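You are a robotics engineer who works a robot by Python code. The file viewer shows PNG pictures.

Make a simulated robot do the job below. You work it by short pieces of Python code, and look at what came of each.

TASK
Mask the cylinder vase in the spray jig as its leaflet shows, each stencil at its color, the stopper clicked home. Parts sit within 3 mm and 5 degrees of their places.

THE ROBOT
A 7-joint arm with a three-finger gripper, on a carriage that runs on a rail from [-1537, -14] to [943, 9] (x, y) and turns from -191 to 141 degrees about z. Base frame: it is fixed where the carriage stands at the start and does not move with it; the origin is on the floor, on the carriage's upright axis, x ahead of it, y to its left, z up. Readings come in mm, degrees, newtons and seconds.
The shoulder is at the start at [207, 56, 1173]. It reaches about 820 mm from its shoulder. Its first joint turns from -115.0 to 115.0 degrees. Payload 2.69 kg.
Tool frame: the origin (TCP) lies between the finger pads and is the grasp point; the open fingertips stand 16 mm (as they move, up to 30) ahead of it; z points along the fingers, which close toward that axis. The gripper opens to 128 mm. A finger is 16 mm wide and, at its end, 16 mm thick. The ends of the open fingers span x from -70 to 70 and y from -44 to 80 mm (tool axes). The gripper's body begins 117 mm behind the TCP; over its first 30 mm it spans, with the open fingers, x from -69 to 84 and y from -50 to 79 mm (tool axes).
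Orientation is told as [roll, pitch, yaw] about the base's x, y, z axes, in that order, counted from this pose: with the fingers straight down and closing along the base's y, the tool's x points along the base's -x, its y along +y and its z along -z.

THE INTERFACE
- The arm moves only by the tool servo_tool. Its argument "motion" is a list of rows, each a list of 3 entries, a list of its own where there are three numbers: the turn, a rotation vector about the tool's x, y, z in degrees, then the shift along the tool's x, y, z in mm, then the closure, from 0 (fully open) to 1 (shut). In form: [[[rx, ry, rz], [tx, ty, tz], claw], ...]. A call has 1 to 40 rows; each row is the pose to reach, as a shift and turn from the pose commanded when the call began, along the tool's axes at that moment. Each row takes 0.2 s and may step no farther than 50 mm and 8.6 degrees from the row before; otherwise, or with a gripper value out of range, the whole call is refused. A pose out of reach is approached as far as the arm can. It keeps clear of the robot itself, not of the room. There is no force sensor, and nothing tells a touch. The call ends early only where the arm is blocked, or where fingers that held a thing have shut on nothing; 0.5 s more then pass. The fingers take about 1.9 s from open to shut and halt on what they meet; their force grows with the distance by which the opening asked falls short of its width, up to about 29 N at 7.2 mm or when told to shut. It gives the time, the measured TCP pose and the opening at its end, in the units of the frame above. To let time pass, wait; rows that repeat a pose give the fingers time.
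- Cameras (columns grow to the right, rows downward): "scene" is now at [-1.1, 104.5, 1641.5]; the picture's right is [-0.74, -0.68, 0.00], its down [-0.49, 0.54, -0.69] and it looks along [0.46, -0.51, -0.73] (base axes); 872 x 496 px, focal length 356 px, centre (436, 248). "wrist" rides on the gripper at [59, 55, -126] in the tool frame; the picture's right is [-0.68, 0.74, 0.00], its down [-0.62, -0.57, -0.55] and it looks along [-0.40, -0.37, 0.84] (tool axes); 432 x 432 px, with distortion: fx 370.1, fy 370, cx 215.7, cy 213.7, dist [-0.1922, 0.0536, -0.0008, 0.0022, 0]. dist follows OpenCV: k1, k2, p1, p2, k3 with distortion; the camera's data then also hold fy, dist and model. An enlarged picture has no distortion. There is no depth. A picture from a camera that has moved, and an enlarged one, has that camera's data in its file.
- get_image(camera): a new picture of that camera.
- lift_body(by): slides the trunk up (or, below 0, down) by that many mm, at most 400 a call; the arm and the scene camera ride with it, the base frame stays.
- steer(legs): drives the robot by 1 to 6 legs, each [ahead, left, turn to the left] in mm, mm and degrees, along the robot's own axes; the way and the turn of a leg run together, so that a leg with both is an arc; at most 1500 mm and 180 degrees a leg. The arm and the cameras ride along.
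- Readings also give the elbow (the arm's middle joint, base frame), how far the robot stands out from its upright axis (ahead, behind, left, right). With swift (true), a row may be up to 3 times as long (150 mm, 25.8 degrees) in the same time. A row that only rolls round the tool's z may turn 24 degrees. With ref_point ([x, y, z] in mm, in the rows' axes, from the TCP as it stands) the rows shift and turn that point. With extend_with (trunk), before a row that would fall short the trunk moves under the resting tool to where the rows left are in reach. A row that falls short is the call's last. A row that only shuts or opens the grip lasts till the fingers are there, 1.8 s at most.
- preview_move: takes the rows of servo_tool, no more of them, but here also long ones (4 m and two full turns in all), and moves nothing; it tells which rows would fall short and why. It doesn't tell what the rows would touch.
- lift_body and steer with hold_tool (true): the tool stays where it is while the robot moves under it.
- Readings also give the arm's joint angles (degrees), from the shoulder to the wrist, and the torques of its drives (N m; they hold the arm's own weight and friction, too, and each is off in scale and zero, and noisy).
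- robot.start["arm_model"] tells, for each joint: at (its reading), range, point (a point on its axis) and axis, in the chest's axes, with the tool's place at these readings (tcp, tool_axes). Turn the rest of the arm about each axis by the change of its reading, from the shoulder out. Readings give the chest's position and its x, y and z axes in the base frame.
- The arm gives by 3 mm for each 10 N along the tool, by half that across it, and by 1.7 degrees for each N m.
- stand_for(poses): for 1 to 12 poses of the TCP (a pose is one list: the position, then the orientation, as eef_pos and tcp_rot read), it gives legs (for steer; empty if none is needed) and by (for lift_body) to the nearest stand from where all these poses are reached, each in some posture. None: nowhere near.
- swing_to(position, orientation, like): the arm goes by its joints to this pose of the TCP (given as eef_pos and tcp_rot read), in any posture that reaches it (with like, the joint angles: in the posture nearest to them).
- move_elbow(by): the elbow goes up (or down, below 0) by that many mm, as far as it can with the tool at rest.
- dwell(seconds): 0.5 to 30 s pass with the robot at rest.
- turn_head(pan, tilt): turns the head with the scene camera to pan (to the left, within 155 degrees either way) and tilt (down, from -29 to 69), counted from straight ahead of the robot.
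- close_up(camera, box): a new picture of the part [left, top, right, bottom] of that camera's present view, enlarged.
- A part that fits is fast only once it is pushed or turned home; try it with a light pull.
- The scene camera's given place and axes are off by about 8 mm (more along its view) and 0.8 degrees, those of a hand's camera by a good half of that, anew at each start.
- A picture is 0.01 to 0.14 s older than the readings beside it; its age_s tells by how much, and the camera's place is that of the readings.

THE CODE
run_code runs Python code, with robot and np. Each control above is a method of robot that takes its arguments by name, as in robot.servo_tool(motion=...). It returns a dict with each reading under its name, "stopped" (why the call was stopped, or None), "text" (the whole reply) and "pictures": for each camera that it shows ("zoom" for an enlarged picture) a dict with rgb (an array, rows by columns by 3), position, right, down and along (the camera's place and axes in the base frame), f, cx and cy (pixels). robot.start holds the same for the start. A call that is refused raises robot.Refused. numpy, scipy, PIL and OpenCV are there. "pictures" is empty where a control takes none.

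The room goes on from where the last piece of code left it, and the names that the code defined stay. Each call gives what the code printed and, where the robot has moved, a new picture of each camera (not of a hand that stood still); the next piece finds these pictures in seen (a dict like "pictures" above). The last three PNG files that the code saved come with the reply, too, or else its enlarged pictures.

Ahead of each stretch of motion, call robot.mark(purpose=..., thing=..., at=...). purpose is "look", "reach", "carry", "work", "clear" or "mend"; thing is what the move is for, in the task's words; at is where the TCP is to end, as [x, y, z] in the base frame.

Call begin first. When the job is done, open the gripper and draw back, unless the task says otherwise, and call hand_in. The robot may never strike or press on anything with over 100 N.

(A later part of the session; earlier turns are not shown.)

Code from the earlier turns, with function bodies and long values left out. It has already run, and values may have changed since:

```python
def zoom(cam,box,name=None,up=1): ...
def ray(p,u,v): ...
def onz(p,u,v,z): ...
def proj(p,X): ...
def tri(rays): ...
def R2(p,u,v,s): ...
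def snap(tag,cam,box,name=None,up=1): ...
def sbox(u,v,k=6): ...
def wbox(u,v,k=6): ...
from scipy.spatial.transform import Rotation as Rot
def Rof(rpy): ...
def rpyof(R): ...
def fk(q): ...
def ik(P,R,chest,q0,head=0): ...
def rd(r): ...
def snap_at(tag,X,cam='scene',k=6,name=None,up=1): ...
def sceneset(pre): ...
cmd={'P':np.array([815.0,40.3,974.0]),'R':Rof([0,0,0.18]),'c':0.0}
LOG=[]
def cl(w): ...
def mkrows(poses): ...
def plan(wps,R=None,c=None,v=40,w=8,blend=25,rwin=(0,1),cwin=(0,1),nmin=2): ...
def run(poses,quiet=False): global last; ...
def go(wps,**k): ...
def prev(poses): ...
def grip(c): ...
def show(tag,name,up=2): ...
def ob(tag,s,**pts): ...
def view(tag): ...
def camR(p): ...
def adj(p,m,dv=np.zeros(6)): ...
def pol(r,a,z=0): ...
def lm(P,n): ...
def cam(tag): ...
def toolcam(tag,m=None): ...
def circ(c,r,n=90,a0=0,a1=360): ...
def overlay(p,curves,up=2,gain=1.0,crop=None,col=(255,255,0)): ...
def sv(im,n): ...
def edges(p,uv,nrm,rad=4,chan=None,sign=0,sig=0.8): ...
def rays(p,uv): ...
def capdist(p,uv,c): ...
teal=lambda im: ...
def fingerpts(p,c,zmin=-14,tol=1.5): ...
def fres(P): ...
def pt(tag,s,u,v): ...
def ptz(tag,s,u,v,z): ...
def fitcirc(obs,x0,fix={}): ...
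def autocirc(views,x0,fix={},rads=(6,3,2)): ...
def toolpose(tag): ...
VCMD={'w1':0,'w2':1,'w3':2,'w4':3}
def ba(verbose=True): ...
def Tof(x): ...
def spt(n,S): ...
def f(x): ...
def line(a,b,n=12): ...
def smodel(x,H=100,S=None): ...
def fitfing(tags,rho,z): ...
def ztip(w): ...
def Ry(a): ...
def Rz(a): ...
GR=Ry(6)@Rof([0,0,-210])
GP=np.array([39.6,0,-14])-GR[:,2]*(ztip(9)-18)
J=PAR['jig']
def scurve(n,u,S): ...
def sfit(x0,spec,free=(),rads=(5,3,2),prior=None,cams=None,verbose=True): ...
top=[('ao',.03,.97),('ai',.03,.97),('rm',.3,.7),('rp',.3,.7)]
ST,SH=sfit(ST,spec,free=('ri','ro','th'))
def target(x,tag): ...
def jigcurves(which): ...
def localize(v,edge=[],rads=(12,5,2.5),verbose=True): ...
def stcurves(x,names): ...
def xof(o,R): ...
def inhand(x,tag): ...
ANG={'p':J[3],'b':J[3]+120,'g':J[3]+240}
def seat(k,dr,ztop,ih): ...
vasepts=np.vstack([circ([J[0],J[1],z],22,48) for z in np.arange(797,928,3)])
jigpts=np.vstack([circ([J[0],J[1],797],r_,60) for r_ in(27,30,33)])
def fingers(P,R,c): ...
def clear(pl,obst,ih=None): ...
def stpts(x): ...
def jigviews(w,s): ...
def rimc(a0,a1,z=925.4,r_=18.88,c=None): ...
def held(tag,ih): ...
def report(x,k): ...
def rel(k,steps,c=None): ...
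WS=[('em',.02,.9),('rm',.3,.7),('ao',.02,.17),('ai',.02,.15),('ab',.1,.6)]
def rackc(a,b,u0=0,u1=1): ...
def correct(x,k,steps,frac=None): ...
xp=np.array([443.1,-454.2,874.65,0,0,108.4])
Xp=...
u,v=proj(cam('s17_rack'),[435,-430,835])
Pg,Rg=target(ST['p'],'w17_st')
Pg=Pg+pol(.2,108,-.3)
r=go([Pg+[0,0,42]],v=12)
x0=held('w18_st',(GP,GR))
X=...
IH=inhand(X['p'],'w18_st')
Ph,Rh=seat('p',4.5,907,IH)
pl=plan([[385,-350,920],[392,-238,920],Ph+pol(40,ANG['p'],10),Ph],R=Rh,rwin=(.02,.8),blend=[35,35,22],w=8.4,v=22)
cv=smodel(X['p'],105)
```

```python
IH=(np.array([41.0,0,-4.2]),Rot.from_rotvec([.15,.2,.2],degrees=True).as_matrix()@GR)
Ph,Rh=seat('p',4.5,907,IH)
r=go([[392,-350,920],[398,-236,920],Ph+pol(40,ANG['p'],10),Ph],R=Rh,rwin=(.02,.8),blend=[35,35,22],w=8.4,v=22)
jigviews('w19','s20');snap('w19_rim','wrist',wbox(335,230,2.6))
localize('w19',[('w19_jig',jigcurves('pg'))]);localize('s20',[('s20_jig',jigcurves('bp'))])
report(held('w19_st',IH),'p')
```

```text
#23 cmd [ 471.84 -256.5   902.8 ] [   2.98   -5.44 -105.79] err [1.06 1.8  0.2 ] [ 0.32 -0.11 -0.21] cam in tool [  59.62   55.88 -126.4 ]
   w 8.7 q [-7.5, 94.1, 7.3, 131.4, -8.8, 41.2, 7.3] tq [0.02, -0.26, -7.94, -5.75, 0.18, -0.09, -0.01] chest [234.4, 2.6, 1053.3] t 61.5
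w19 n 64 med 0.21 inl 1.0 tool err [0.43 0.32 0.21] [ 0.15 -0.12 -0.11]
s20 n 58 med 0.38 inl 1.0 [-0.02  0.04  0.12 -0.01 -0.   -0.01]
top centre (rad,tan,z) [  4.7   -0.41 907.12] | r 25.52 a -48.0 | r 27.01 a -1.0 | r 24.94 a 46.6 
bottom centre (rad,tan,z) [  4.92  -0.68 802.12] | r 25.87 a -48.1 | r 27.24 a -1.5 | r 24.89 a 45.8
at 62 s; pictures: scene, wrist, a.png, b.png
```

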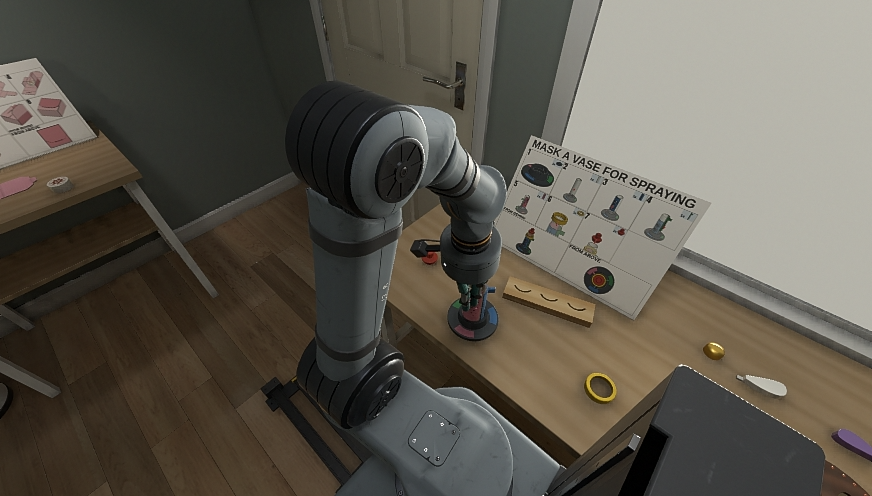

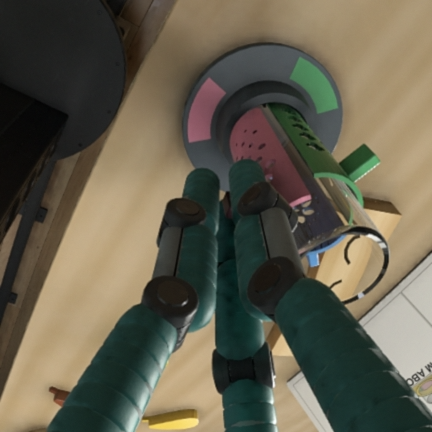

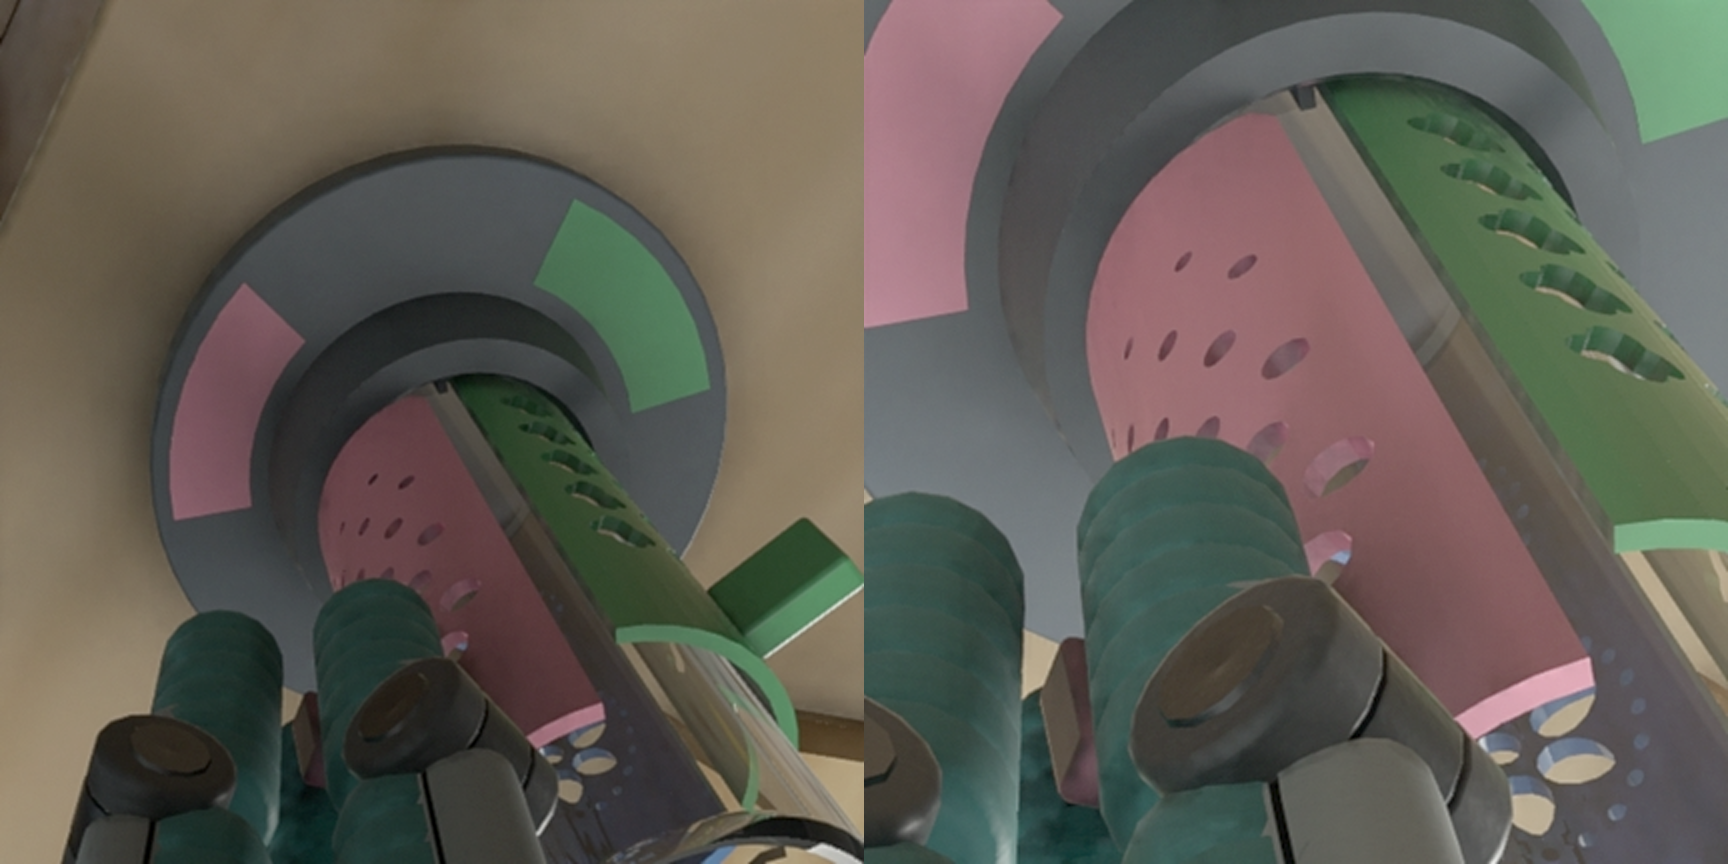

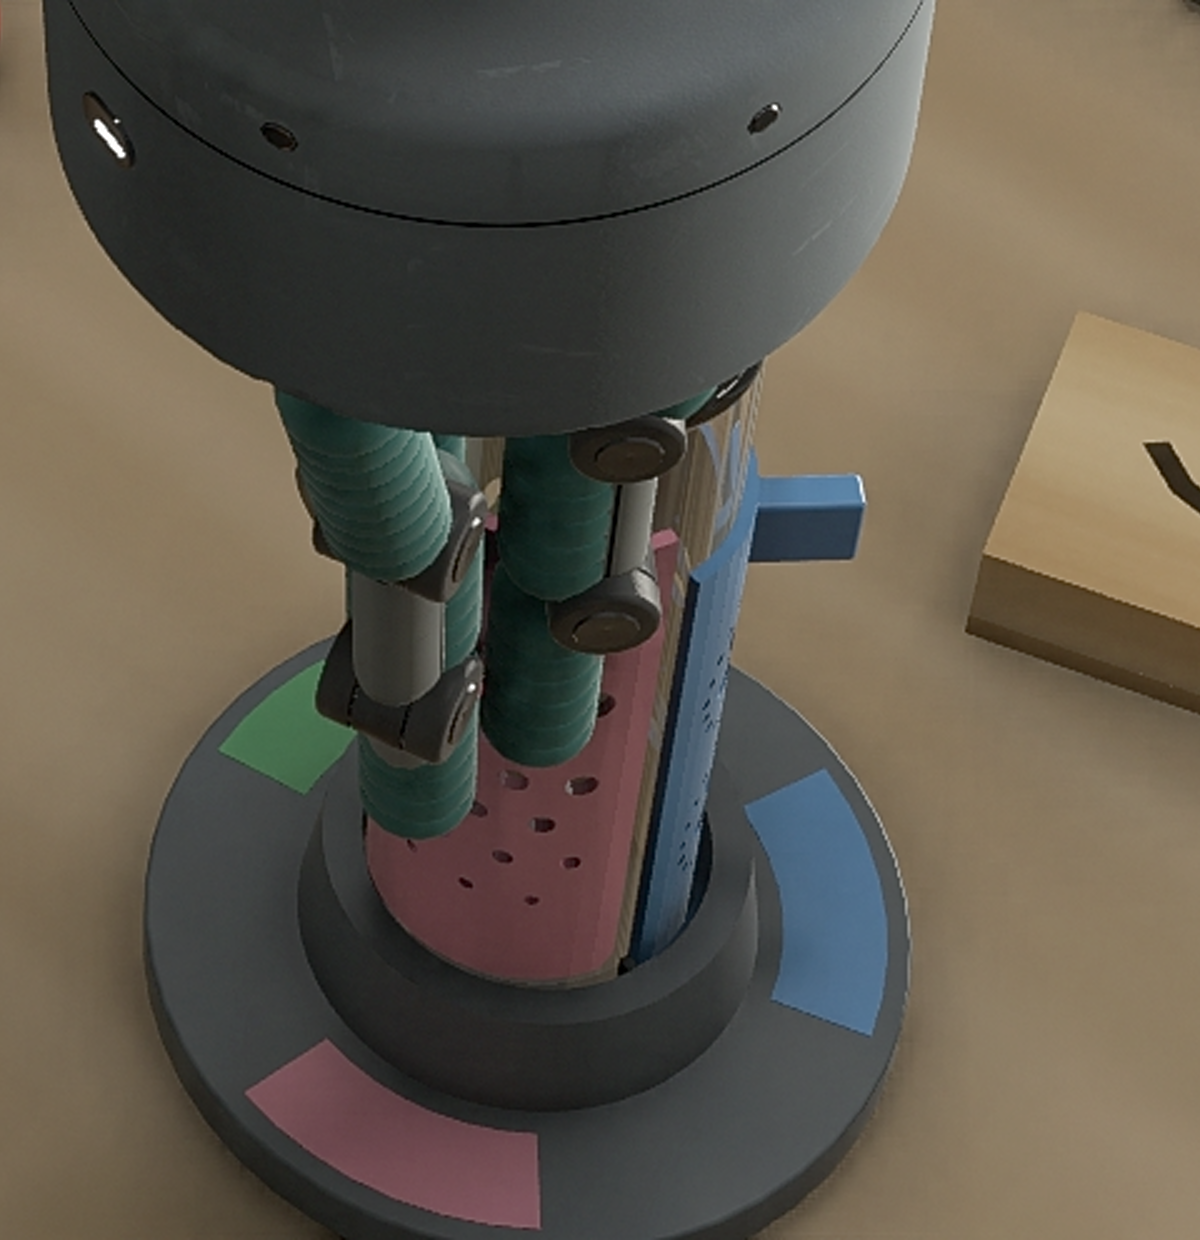

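```python
x0=held('w19_st',IH)
X,_=sfit({'p':x0},[('p','w19_st',WS),('p','s20_jig',[('ep',.03,.95),('rp',.3,.7),('ao',.92,.99),('ab',.1,.9)])],rads=(6,4,3,2),prior=1.)
report(X['p'],'p')
Xg,_=sfit({'g':np.array([483.0,-300.3,890.2,0,0,344.3])},[('g','w19_st',[('ep',.03,.8),('rp',.3,.7),('ai',.85,.98),('ao',.85,.98)]),('g','w19_rim',[('ai',.5,.98),('ao',.3,.98)]),('g','s18_jig',[('ep',.03,.85),('rp',.3,.7),('ao',.8,.98)])],rads=(6,4,3,2),prior=1.)
report(Xg['g'],'g')
cv=smodel(X['p'],105)+smodel(Xg['g'],105)
sv(np.hstack([overlay(cam('w19_st'),cv,2,1.4),overlay(cam('s20_jig'),cv,4,1.4,[320,190,536,406])]),'a.png')
```

```text
p [ 481.75 -296.16  906.73    0.09   -0.22  103.59] +- [0.1  0.12 0.17 0.06 0.05 0.26]
{} []
top centre (rad,tan,z) [  4.62   0.08 906.73] | r 25.08 a -47.8 | r 26.93 a -0.3 | r 25.26 a 47.1 
bottom centre (rad,tan,z) [  4.67  -0.36 801.73] | r 25.44 a -48.4 | r 26.99 a -1.2 | r 24.98 a 46.3 
g [ 483.43 -300.19  889.92   -0.     -0.17  346.95] +- [0.06 0.17 0.27 0.2  0.1  0.24]
{} [('g', 'w19_st', 'rp', 0.9, 0.9)]
top centre (rad,tan,z) [  0.34   0.54 889.92] | r 22.08 a -51.9 | r 22.68 a 4.1 | r 22.95 a 59.0 
bottom centre (rad,tan,z) [  0.64   0.63 784.92] | r 22.21 a -51.1 | r 22.99 a 4.3 | r 23.18 a 58.5
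at 62 s; pictures: a.png
```

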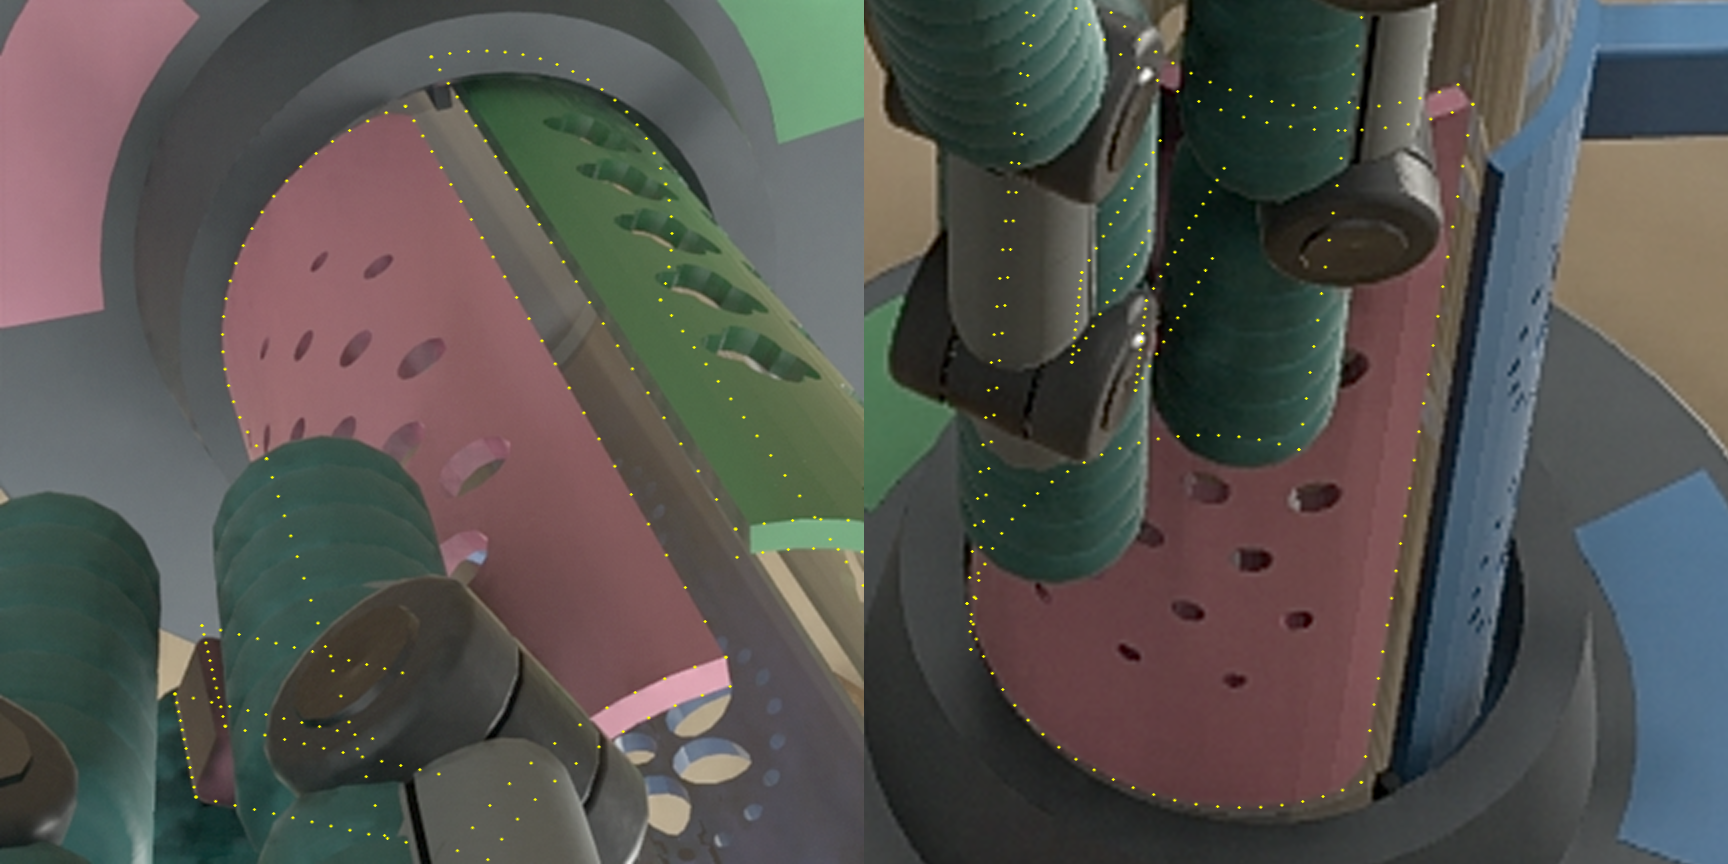

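```python
xg=X['p'].copy();xg[5]=.75*xg[5]+.25*x0[5];IH=inhand(xg,'w19_st')
r=run(correct(xg,'p',[(3.3,.1,906.3),(2.0,.1,905.2),(1.2,.1,903.5),(.9,.1,901.5),(.9,.1,899.6)]))
jigviews('w20','s21')
localize('w20',[('w20_jig',jigcurves('pg'))]);localize('s21',[('s21_jig',jigcurves('bp'))])
x0=held('w20_st',IH);X,_=sfit({'p':x0},[('p','w20_st',WS),('p','s21_jig',[('ep',.03,.9),('rp',.3,.7),('ao',.92,.99)])],rads=(3,2),prior=1.5);report(x0,'p');report(X['p'],'p')
```

```text
#24 cmd [ 472.4  -260.2   895.65] [   2.79   -5.59 -105.33] err [-0.6   1.3  -1.25] [ 0.11  0.06 -0.18] cam in tool [  60.06   56.24 -125.12]
   w 8.7 q [-7.7, 94.0, 8.7, 131.8, -8.6, 38.6, 8.2] tq [0.32, -0.3, -8.17, -5.73, 0.1, -0.1, 0.08] chest [234.4, 2.6, 1053.3] t 62.9
w20 n 64 med 0.21 inl 1.0 tool err [0.12 0.56 0.14] [ 0.01 -0.02 -0.07]
s21 n 58 med 0.4 inl 1.0 [-0.01  0.04  0.13 -0.01 -0.   -0.01]
p [ 482.12 -300.07  898.78    0.01    0.03  104.1 ] +- [0.17 0.14 0.23 0.08 0.07 0.36]
{} [('p', 's21_jig', 'ao', -1.1, 1.1)]
top centre (rad,tan,z) [  1.21   0.3  899.62] | r 22.76 a -53.2 | r 23.52 a 0.8 | r 23.25 a 54.2 
bottom centre (rad,tan,z) [  1.     0.54 794.62] | r 22.44 a -53.3 | r 23.31 a 1.4 | r 23.32 a 55.0 
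top centre (rad,tan,z) [  0.74   0.68 898.78] | r 22.18 a -53.7 | r 23.06 a 1.6 | r 23.28 a 55.6 
bottom centre (rad,tan,z) [  0.76   0.72 793.78] | r 22.16 a -53.6 | r 23.08 a 1.7 | r 23.33 a 55.6
at 63 s; pictures: scene, wrist, a.png, b.png
```

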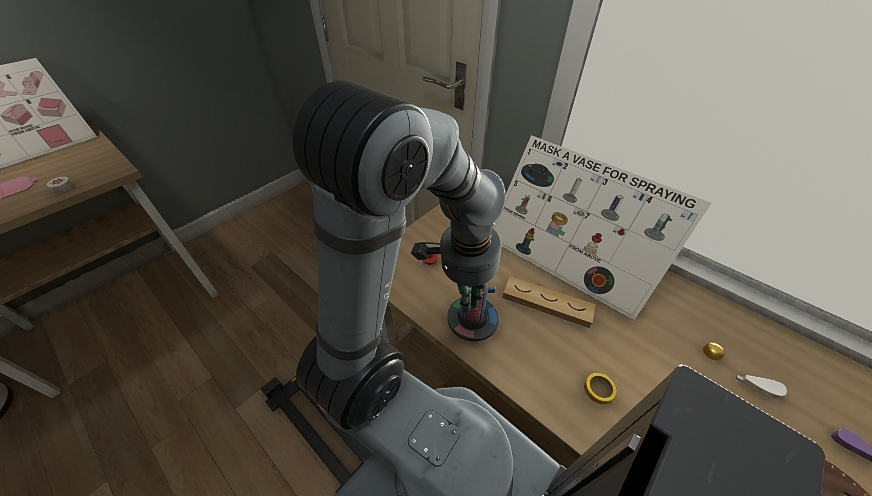

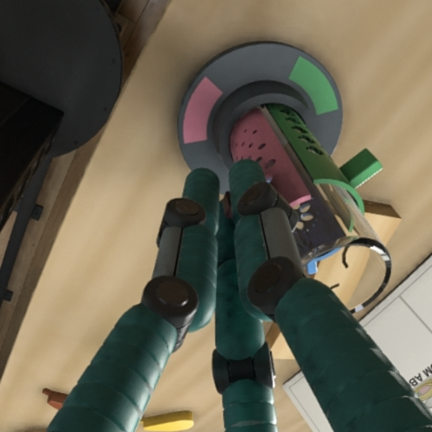

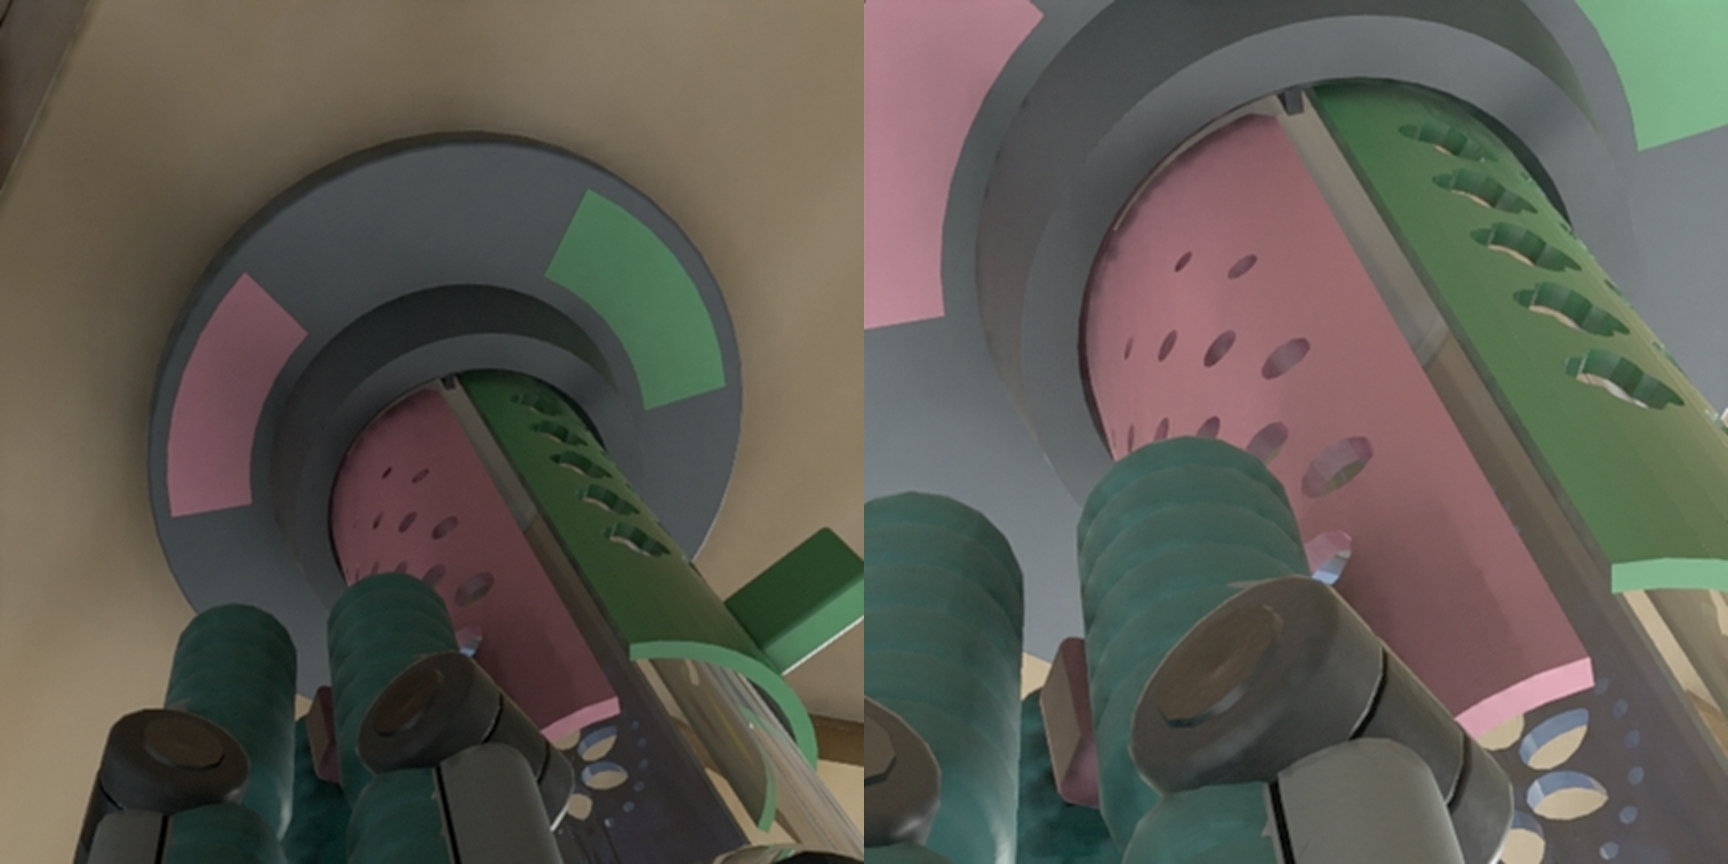

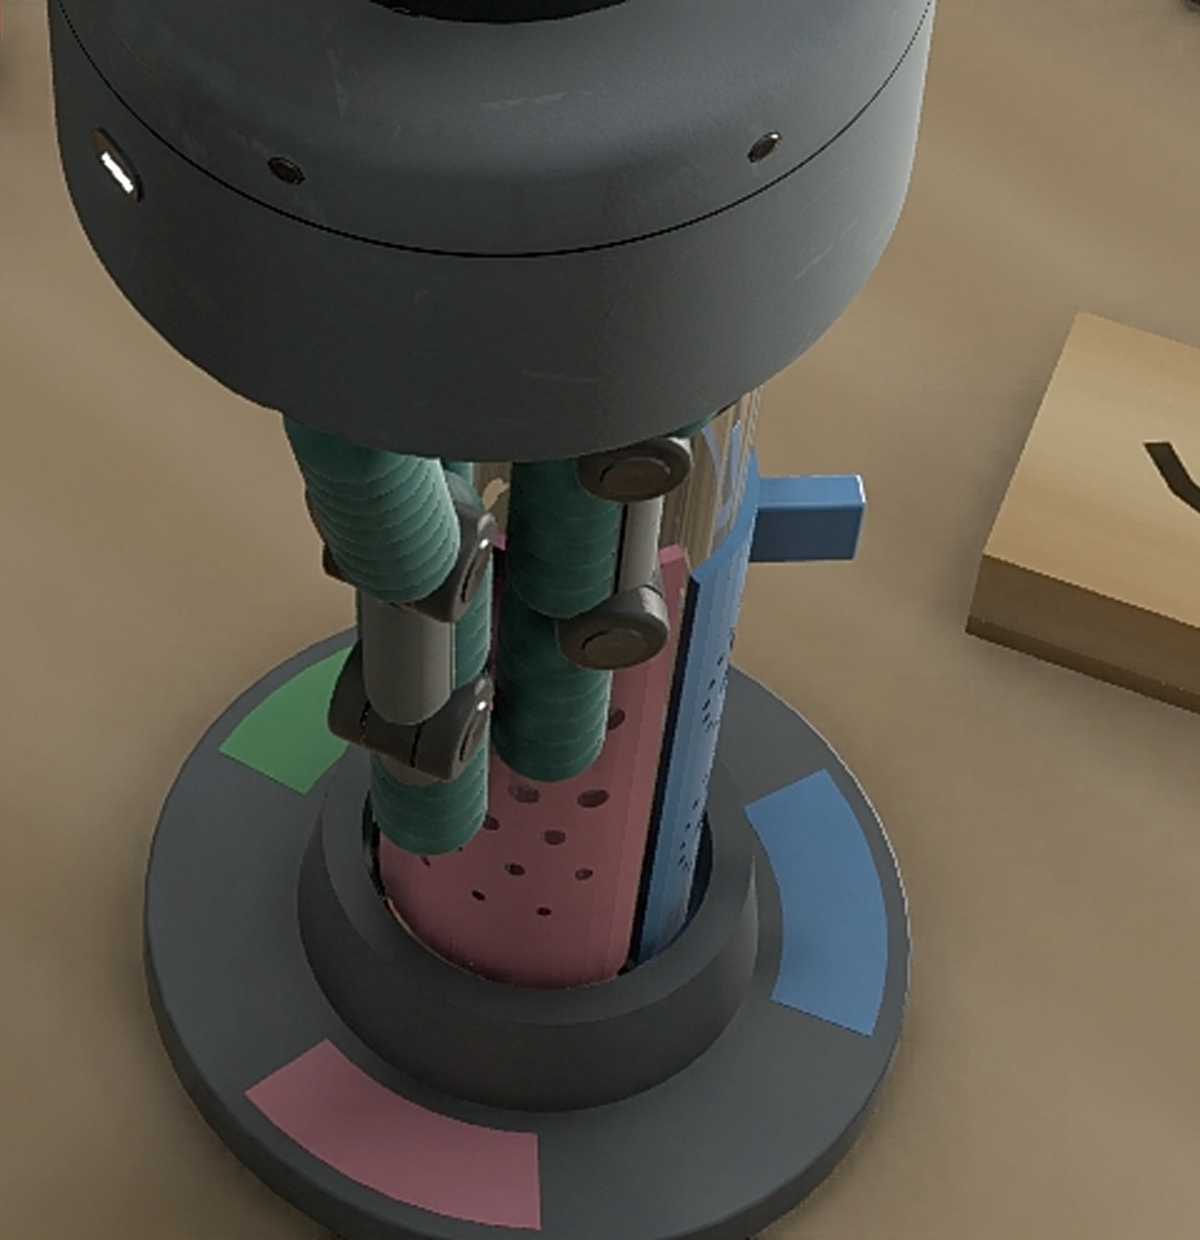

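```python
r=run(rel('p',[(-.4,-.4,-1.0),(-.6,-.5,-3.0),(-.6,-.5,-5.2),(-.6,-.5,-7.4),(-.6,-.5,-9.3)]))
jigviews('w21','s22')
localize('w21',[('w21_jig',jigcurves('pg'))]);localize('s22',[('s22_jig',jigcurves('bp'))])
x0=held('w21_st',IH);X,_=sfit({'p':x0},[('p','w21_st',WS[:4]),('p','s22_jig',[('ep',.03,.85),('rp',.3,.7),('ao',.95,.99)])],rads=(3,2),prior=1.5);report(x0,'p');report(X['p'],'p')
# the ring, from pictures already taken
snap_at('s22_ring',[183,-350,775],'scene',6)
p=cam('s22_ring');print(ptz('s2_ring2',1,450,252,778),ptz('s0_ring',1.5,621,501,778))
ri_=fitcirc([('s2_ring2',1.0001,[(380,231),(521,272),(428,186),(472,319)]),('s0_ring',1.5,[(543,495),(700,508),(612,429),(631,573)])],[183,-350,780,23]);print(ri_)
ri_=autocirc([('s2_ring2',0,360),('s0_ring',0,360),('s1_ring',0,360)],ri_[0],rads=(3,2));print('ring inner top',ri_)
c=ri_[0]
cv=[circ(c[:3],c[3],60),circ(c[:3],29,60),circ([c[0],c[1],765],29.5,60)]
sv(np.vstack([np.hstack([overlay(cam(t),cv,1.5,1.3) for t in ('w12_ring','w17_ring','w1_ring')]),np.hstack([overlay(cam('s2_ring2'),cv,3,1.3,[335,155,551,371]),overlay(cam('s0_ring'),cv,3,1.3,[305,235,521,451]),overlay(cam('w6_ring'),cv,1.5,1.3)])]),'c.png')
```

```text
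#25 cmd [ 473.03 -260.66  886.35] [   2.79   -5.59 -105.33] err [ 0.97  0.96 -0.75] [ 0.13  0.16 -0.19] cam in tool [  59.13   54.31 -126.53]
   w 8.7 q [-7.9, 94.0, 10.3, 132.4, -7.9, 36.1, 9.0] tq [0.29, -0.13, -8.36, -5.57, 0.14, -0.09, -0.02] chest [234.4, 2.7, 1053.3] t 64.2
w21 n 64 med 0.06 inl 1.0 tool err [0.17 0.18 0.66] [-0.04 -0.08 -0.04]
s22 n 58 med 0.03 inl 1.0 [-0.02  0.01  0.11 -0.01 -0.   -0.01]
p [ 483.12 -300.2   891.1    -0.22    0.04  104.08] +- [0.14 0.22 0.31 0.24 0.12 0.45]
{} [('p', 's22_jig', 'ep', 0.1, 0.5), ('p', 's22_jig', 'rp', 0.7, 0.8)]
top centre (rad,tan,z) [  0.23  -0.17 890.89] | r 22.58 a -55.9 | r 22.54 a -0.4 | r 22.30 a 55.5 
bottom centre (rad,tan,z) [ -0.09  -0.03 785.89] | r 22.28 a -56.4 | r 22.21 a 0.0 | r 22.24 a 56.5 
top centre (rad,tan,z) [  0.37  -0.26 891.1 ] | r 22.73 a -55.9 | r 22.68 a -0.7 | r 22.30 a 55.0 
bottom centre (rad,tan,z) [ -0.01  -0.09 786.11] | r 22.38 a -56.4 | r 22.30 a -0.3 | r 22.23 a 56.0 
[ 187.72 -342.73  778.  ] [ 188.42 -342.38  778.  ]
(array([ 188.03, -341.51,  780.45,   22.54]), 0.05)
ring inner top (array([ 188.1 , -341.68,  780.2 ,   22.57]), 0.01)
at 64 s; pictures: scene, wrist, a.png, b.png, c.png
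```

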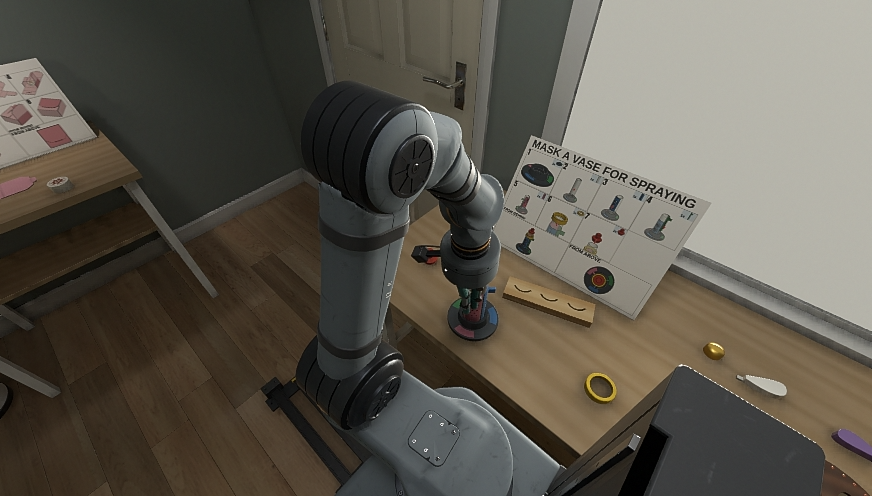

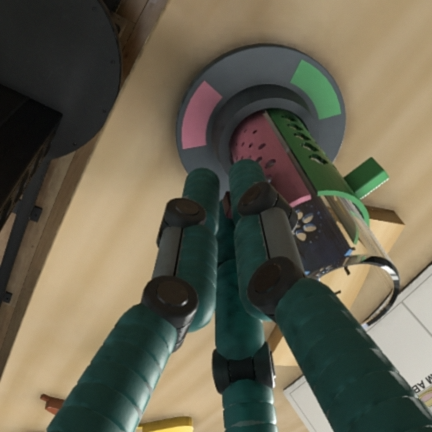

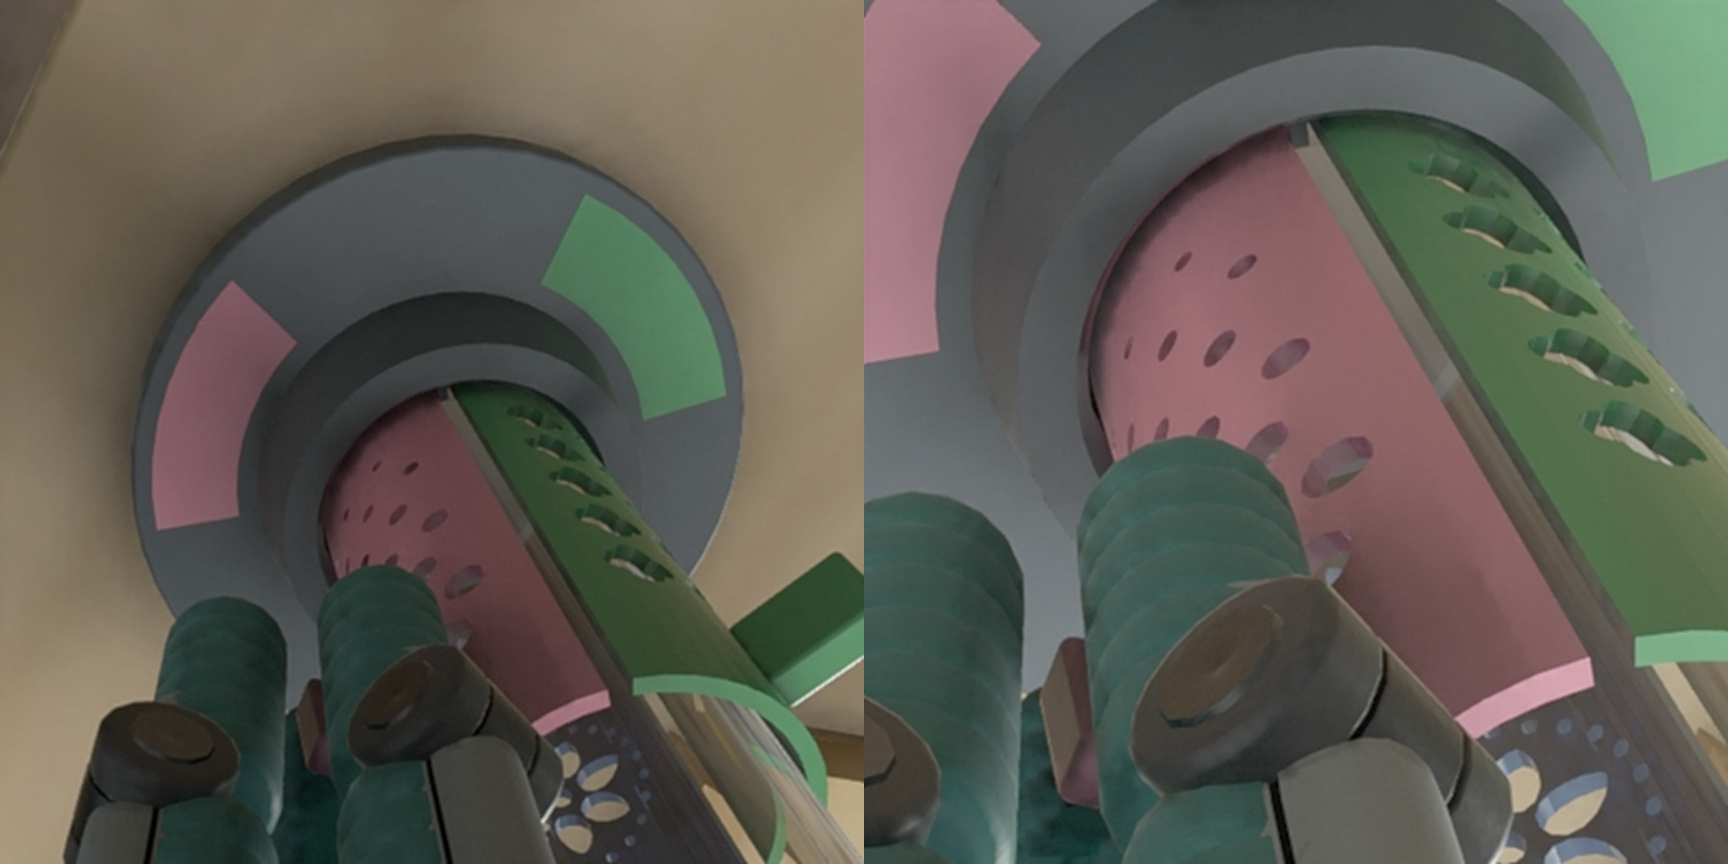

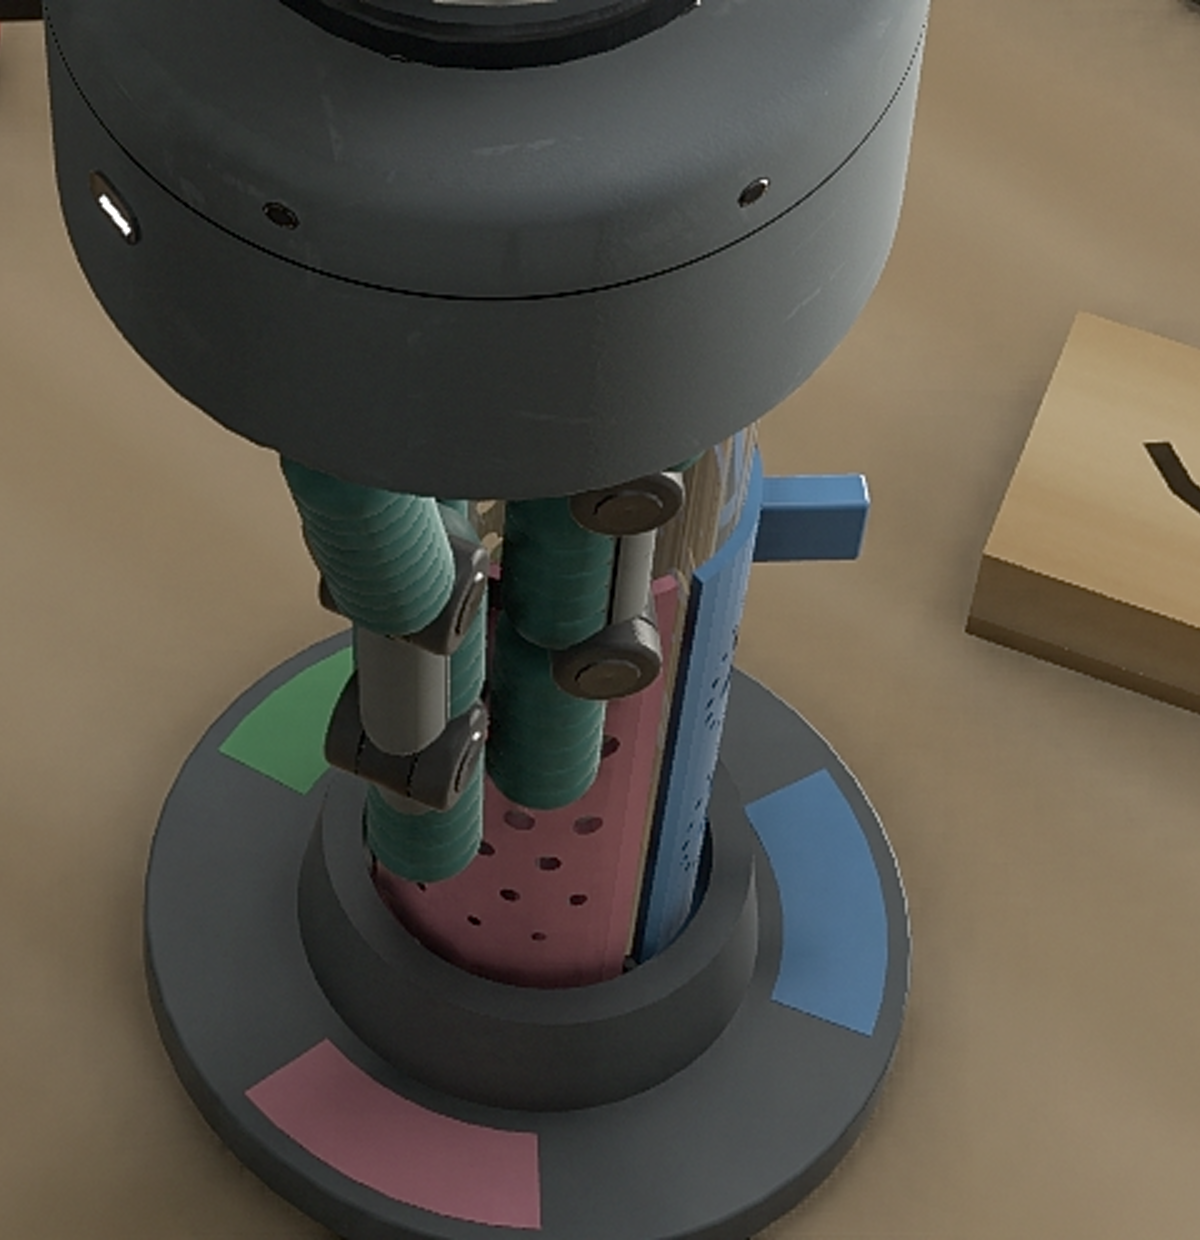

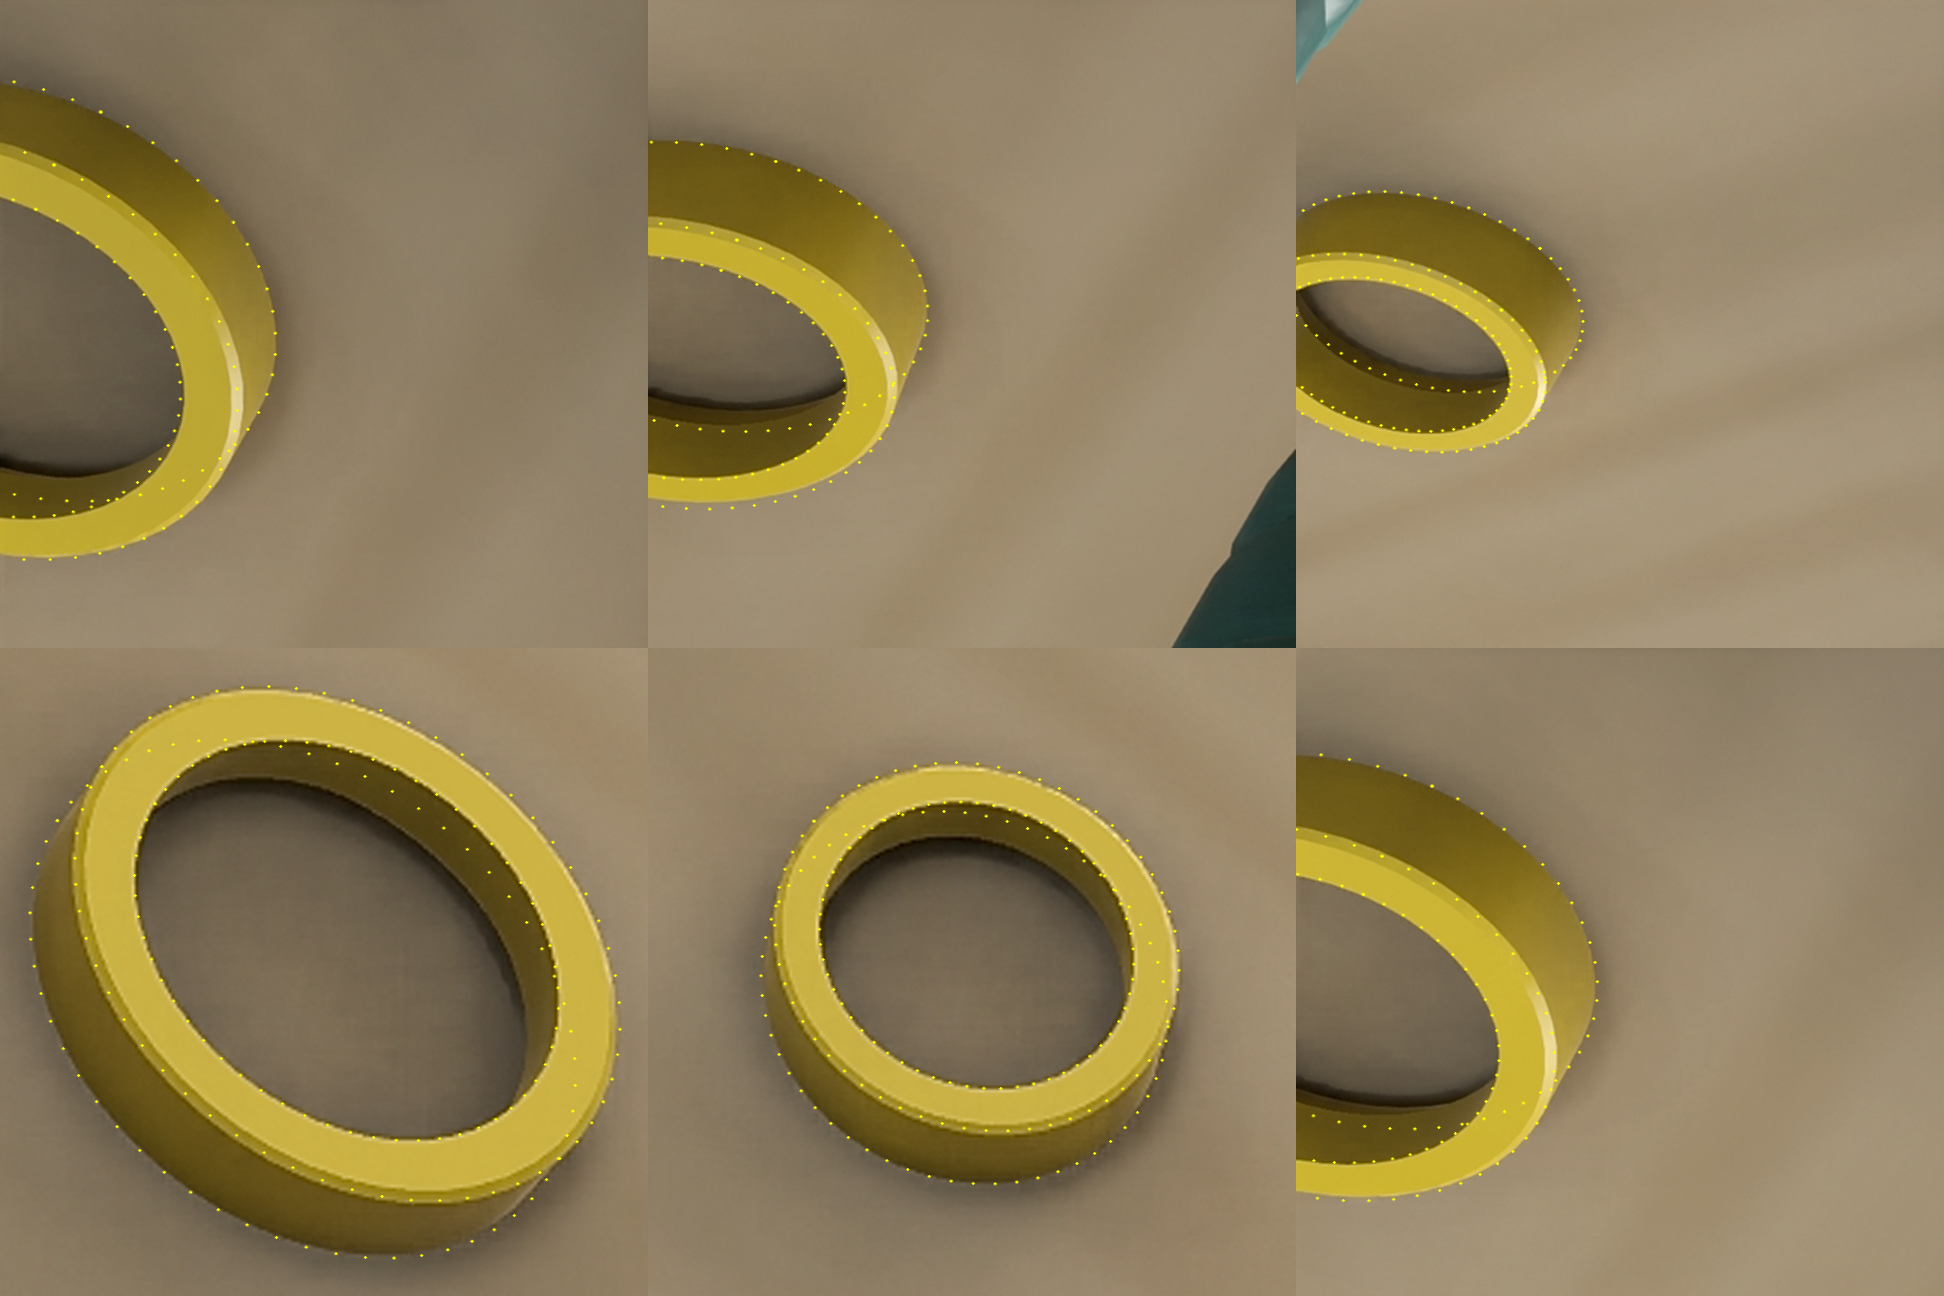

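```python
RC=c.copy()
robot.mark(purpose='clear',thing='pink stencil',at=(cmd['P']+pol(25,ANG['p'],3)).tolist())
grip(cl(14.5))
ST['p']=np.array([J[0],J[1],890.3,0,0,ANG['p']])
P0=cmd['P'].copy();Rr=Rof([0,0,-140])
back=[(P0+pol(d,ANG['p']),cmd['R'],cl(w)) for d,w in((1.5,15),(5,18),(12,20),(22,22))]
sav=dict(cmd);cmd['P'],cmd['R'],cmd['c']=back[-1]
pl=plan([P0+pol(42,ANG['p']+10,2),[370,-245,885],[RC[0],RC[1],862],[RC[0],RC[1],828]],R=Rr,c=cl(80),rwin=(.1,.9),cwin=(.35,.9),blend=[14,40,25],v=35);cmd.update(sav)
clear(back+pl,dict(pink=stpts(ST['p']),blue=stpts(ST['b']),vase=vasepts))
t=robot.preview_move(motion=mkrows(back+pl+[(np.array([RC[0],RC[1],796]),Rr,cl(70))]))['text'];print(t)
assert 'every row' in t
robot.mark(purpose='reach',thing='ring',at=[RC[0],RC[1],796.3])
r=run(back+pl);VCMD['w22']=len(LOG)-1
snap_at('w22_ring',RC[:3],'wrist',2.2,'a.png',2.5)
snap_at('s23_ring',RC[:3]+[0,0,20],'scene',6,'b.png',2)
snap_at('s23_jig',[482.8,-300.4,850],'scene',6,'c.png',2)
print(autocirc([('w22_ring',0,360)],RC,{3:RC[3]},rads=(10,4,2)),toolpose('w22_ring')[0])
```

```text
#26 cmd [ 473.03 -260.66  886.35] [   2.79   -5.59 -105.33] err [ 0.97  1.06 -0.65] [ 0.11  0.06 -0.18] cam in tool [  59.23   54.29 -126.54]
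   w 14.1 q [-7.9, 94.0, 10.3, 132.4, -7.9, 36.1, 9.0] tq [0.58, -0.41, -8.39, -5.83, 0.04, 0.0, 0.03] chest [234.4, 2.6, 1053.3] t 64.8
pink fingers [3, 6, 7, 12, 15, 23, 31, 58, 82, 103, 130, 159, 191, 224, 247, 248, 248]
blue fingers [15, 17, 24, 33, 38, 51, 51, 61, 82, 103, 126, 151, 179, 210, 232, 233, 233]
vase fingers [5, 8, 14, 23, 28, 39, 44, 60, 83, 104, 129, 157, 188, 221, 244, 245, 245]
every row is in reach
#27 cmd [ 188.1  -341.68  828.  ] [   0.    0. -140.] err [-1.3   0.58  0.8 ] [ 0.21 -0.09  0.  ] cam in tool [  58.14   53.77 -127.1 ]
   w 80.6 q [24.2, 107.8, 36.3, 103.5, -12.4, 46.9, -3.9] tq [0.25, 0.28, -13.08, -5.47, 0.13, 0.12, 0.01] chest [234.2, 2.5, 1053.8] t 68.7
(array([ 186.92, -342.03,  780.83,   22.57]), 0.01) [ 186.64 -341.6   828.84]
at 69 s; pictures: scene, wrist, a.png, b.png, c.png
```

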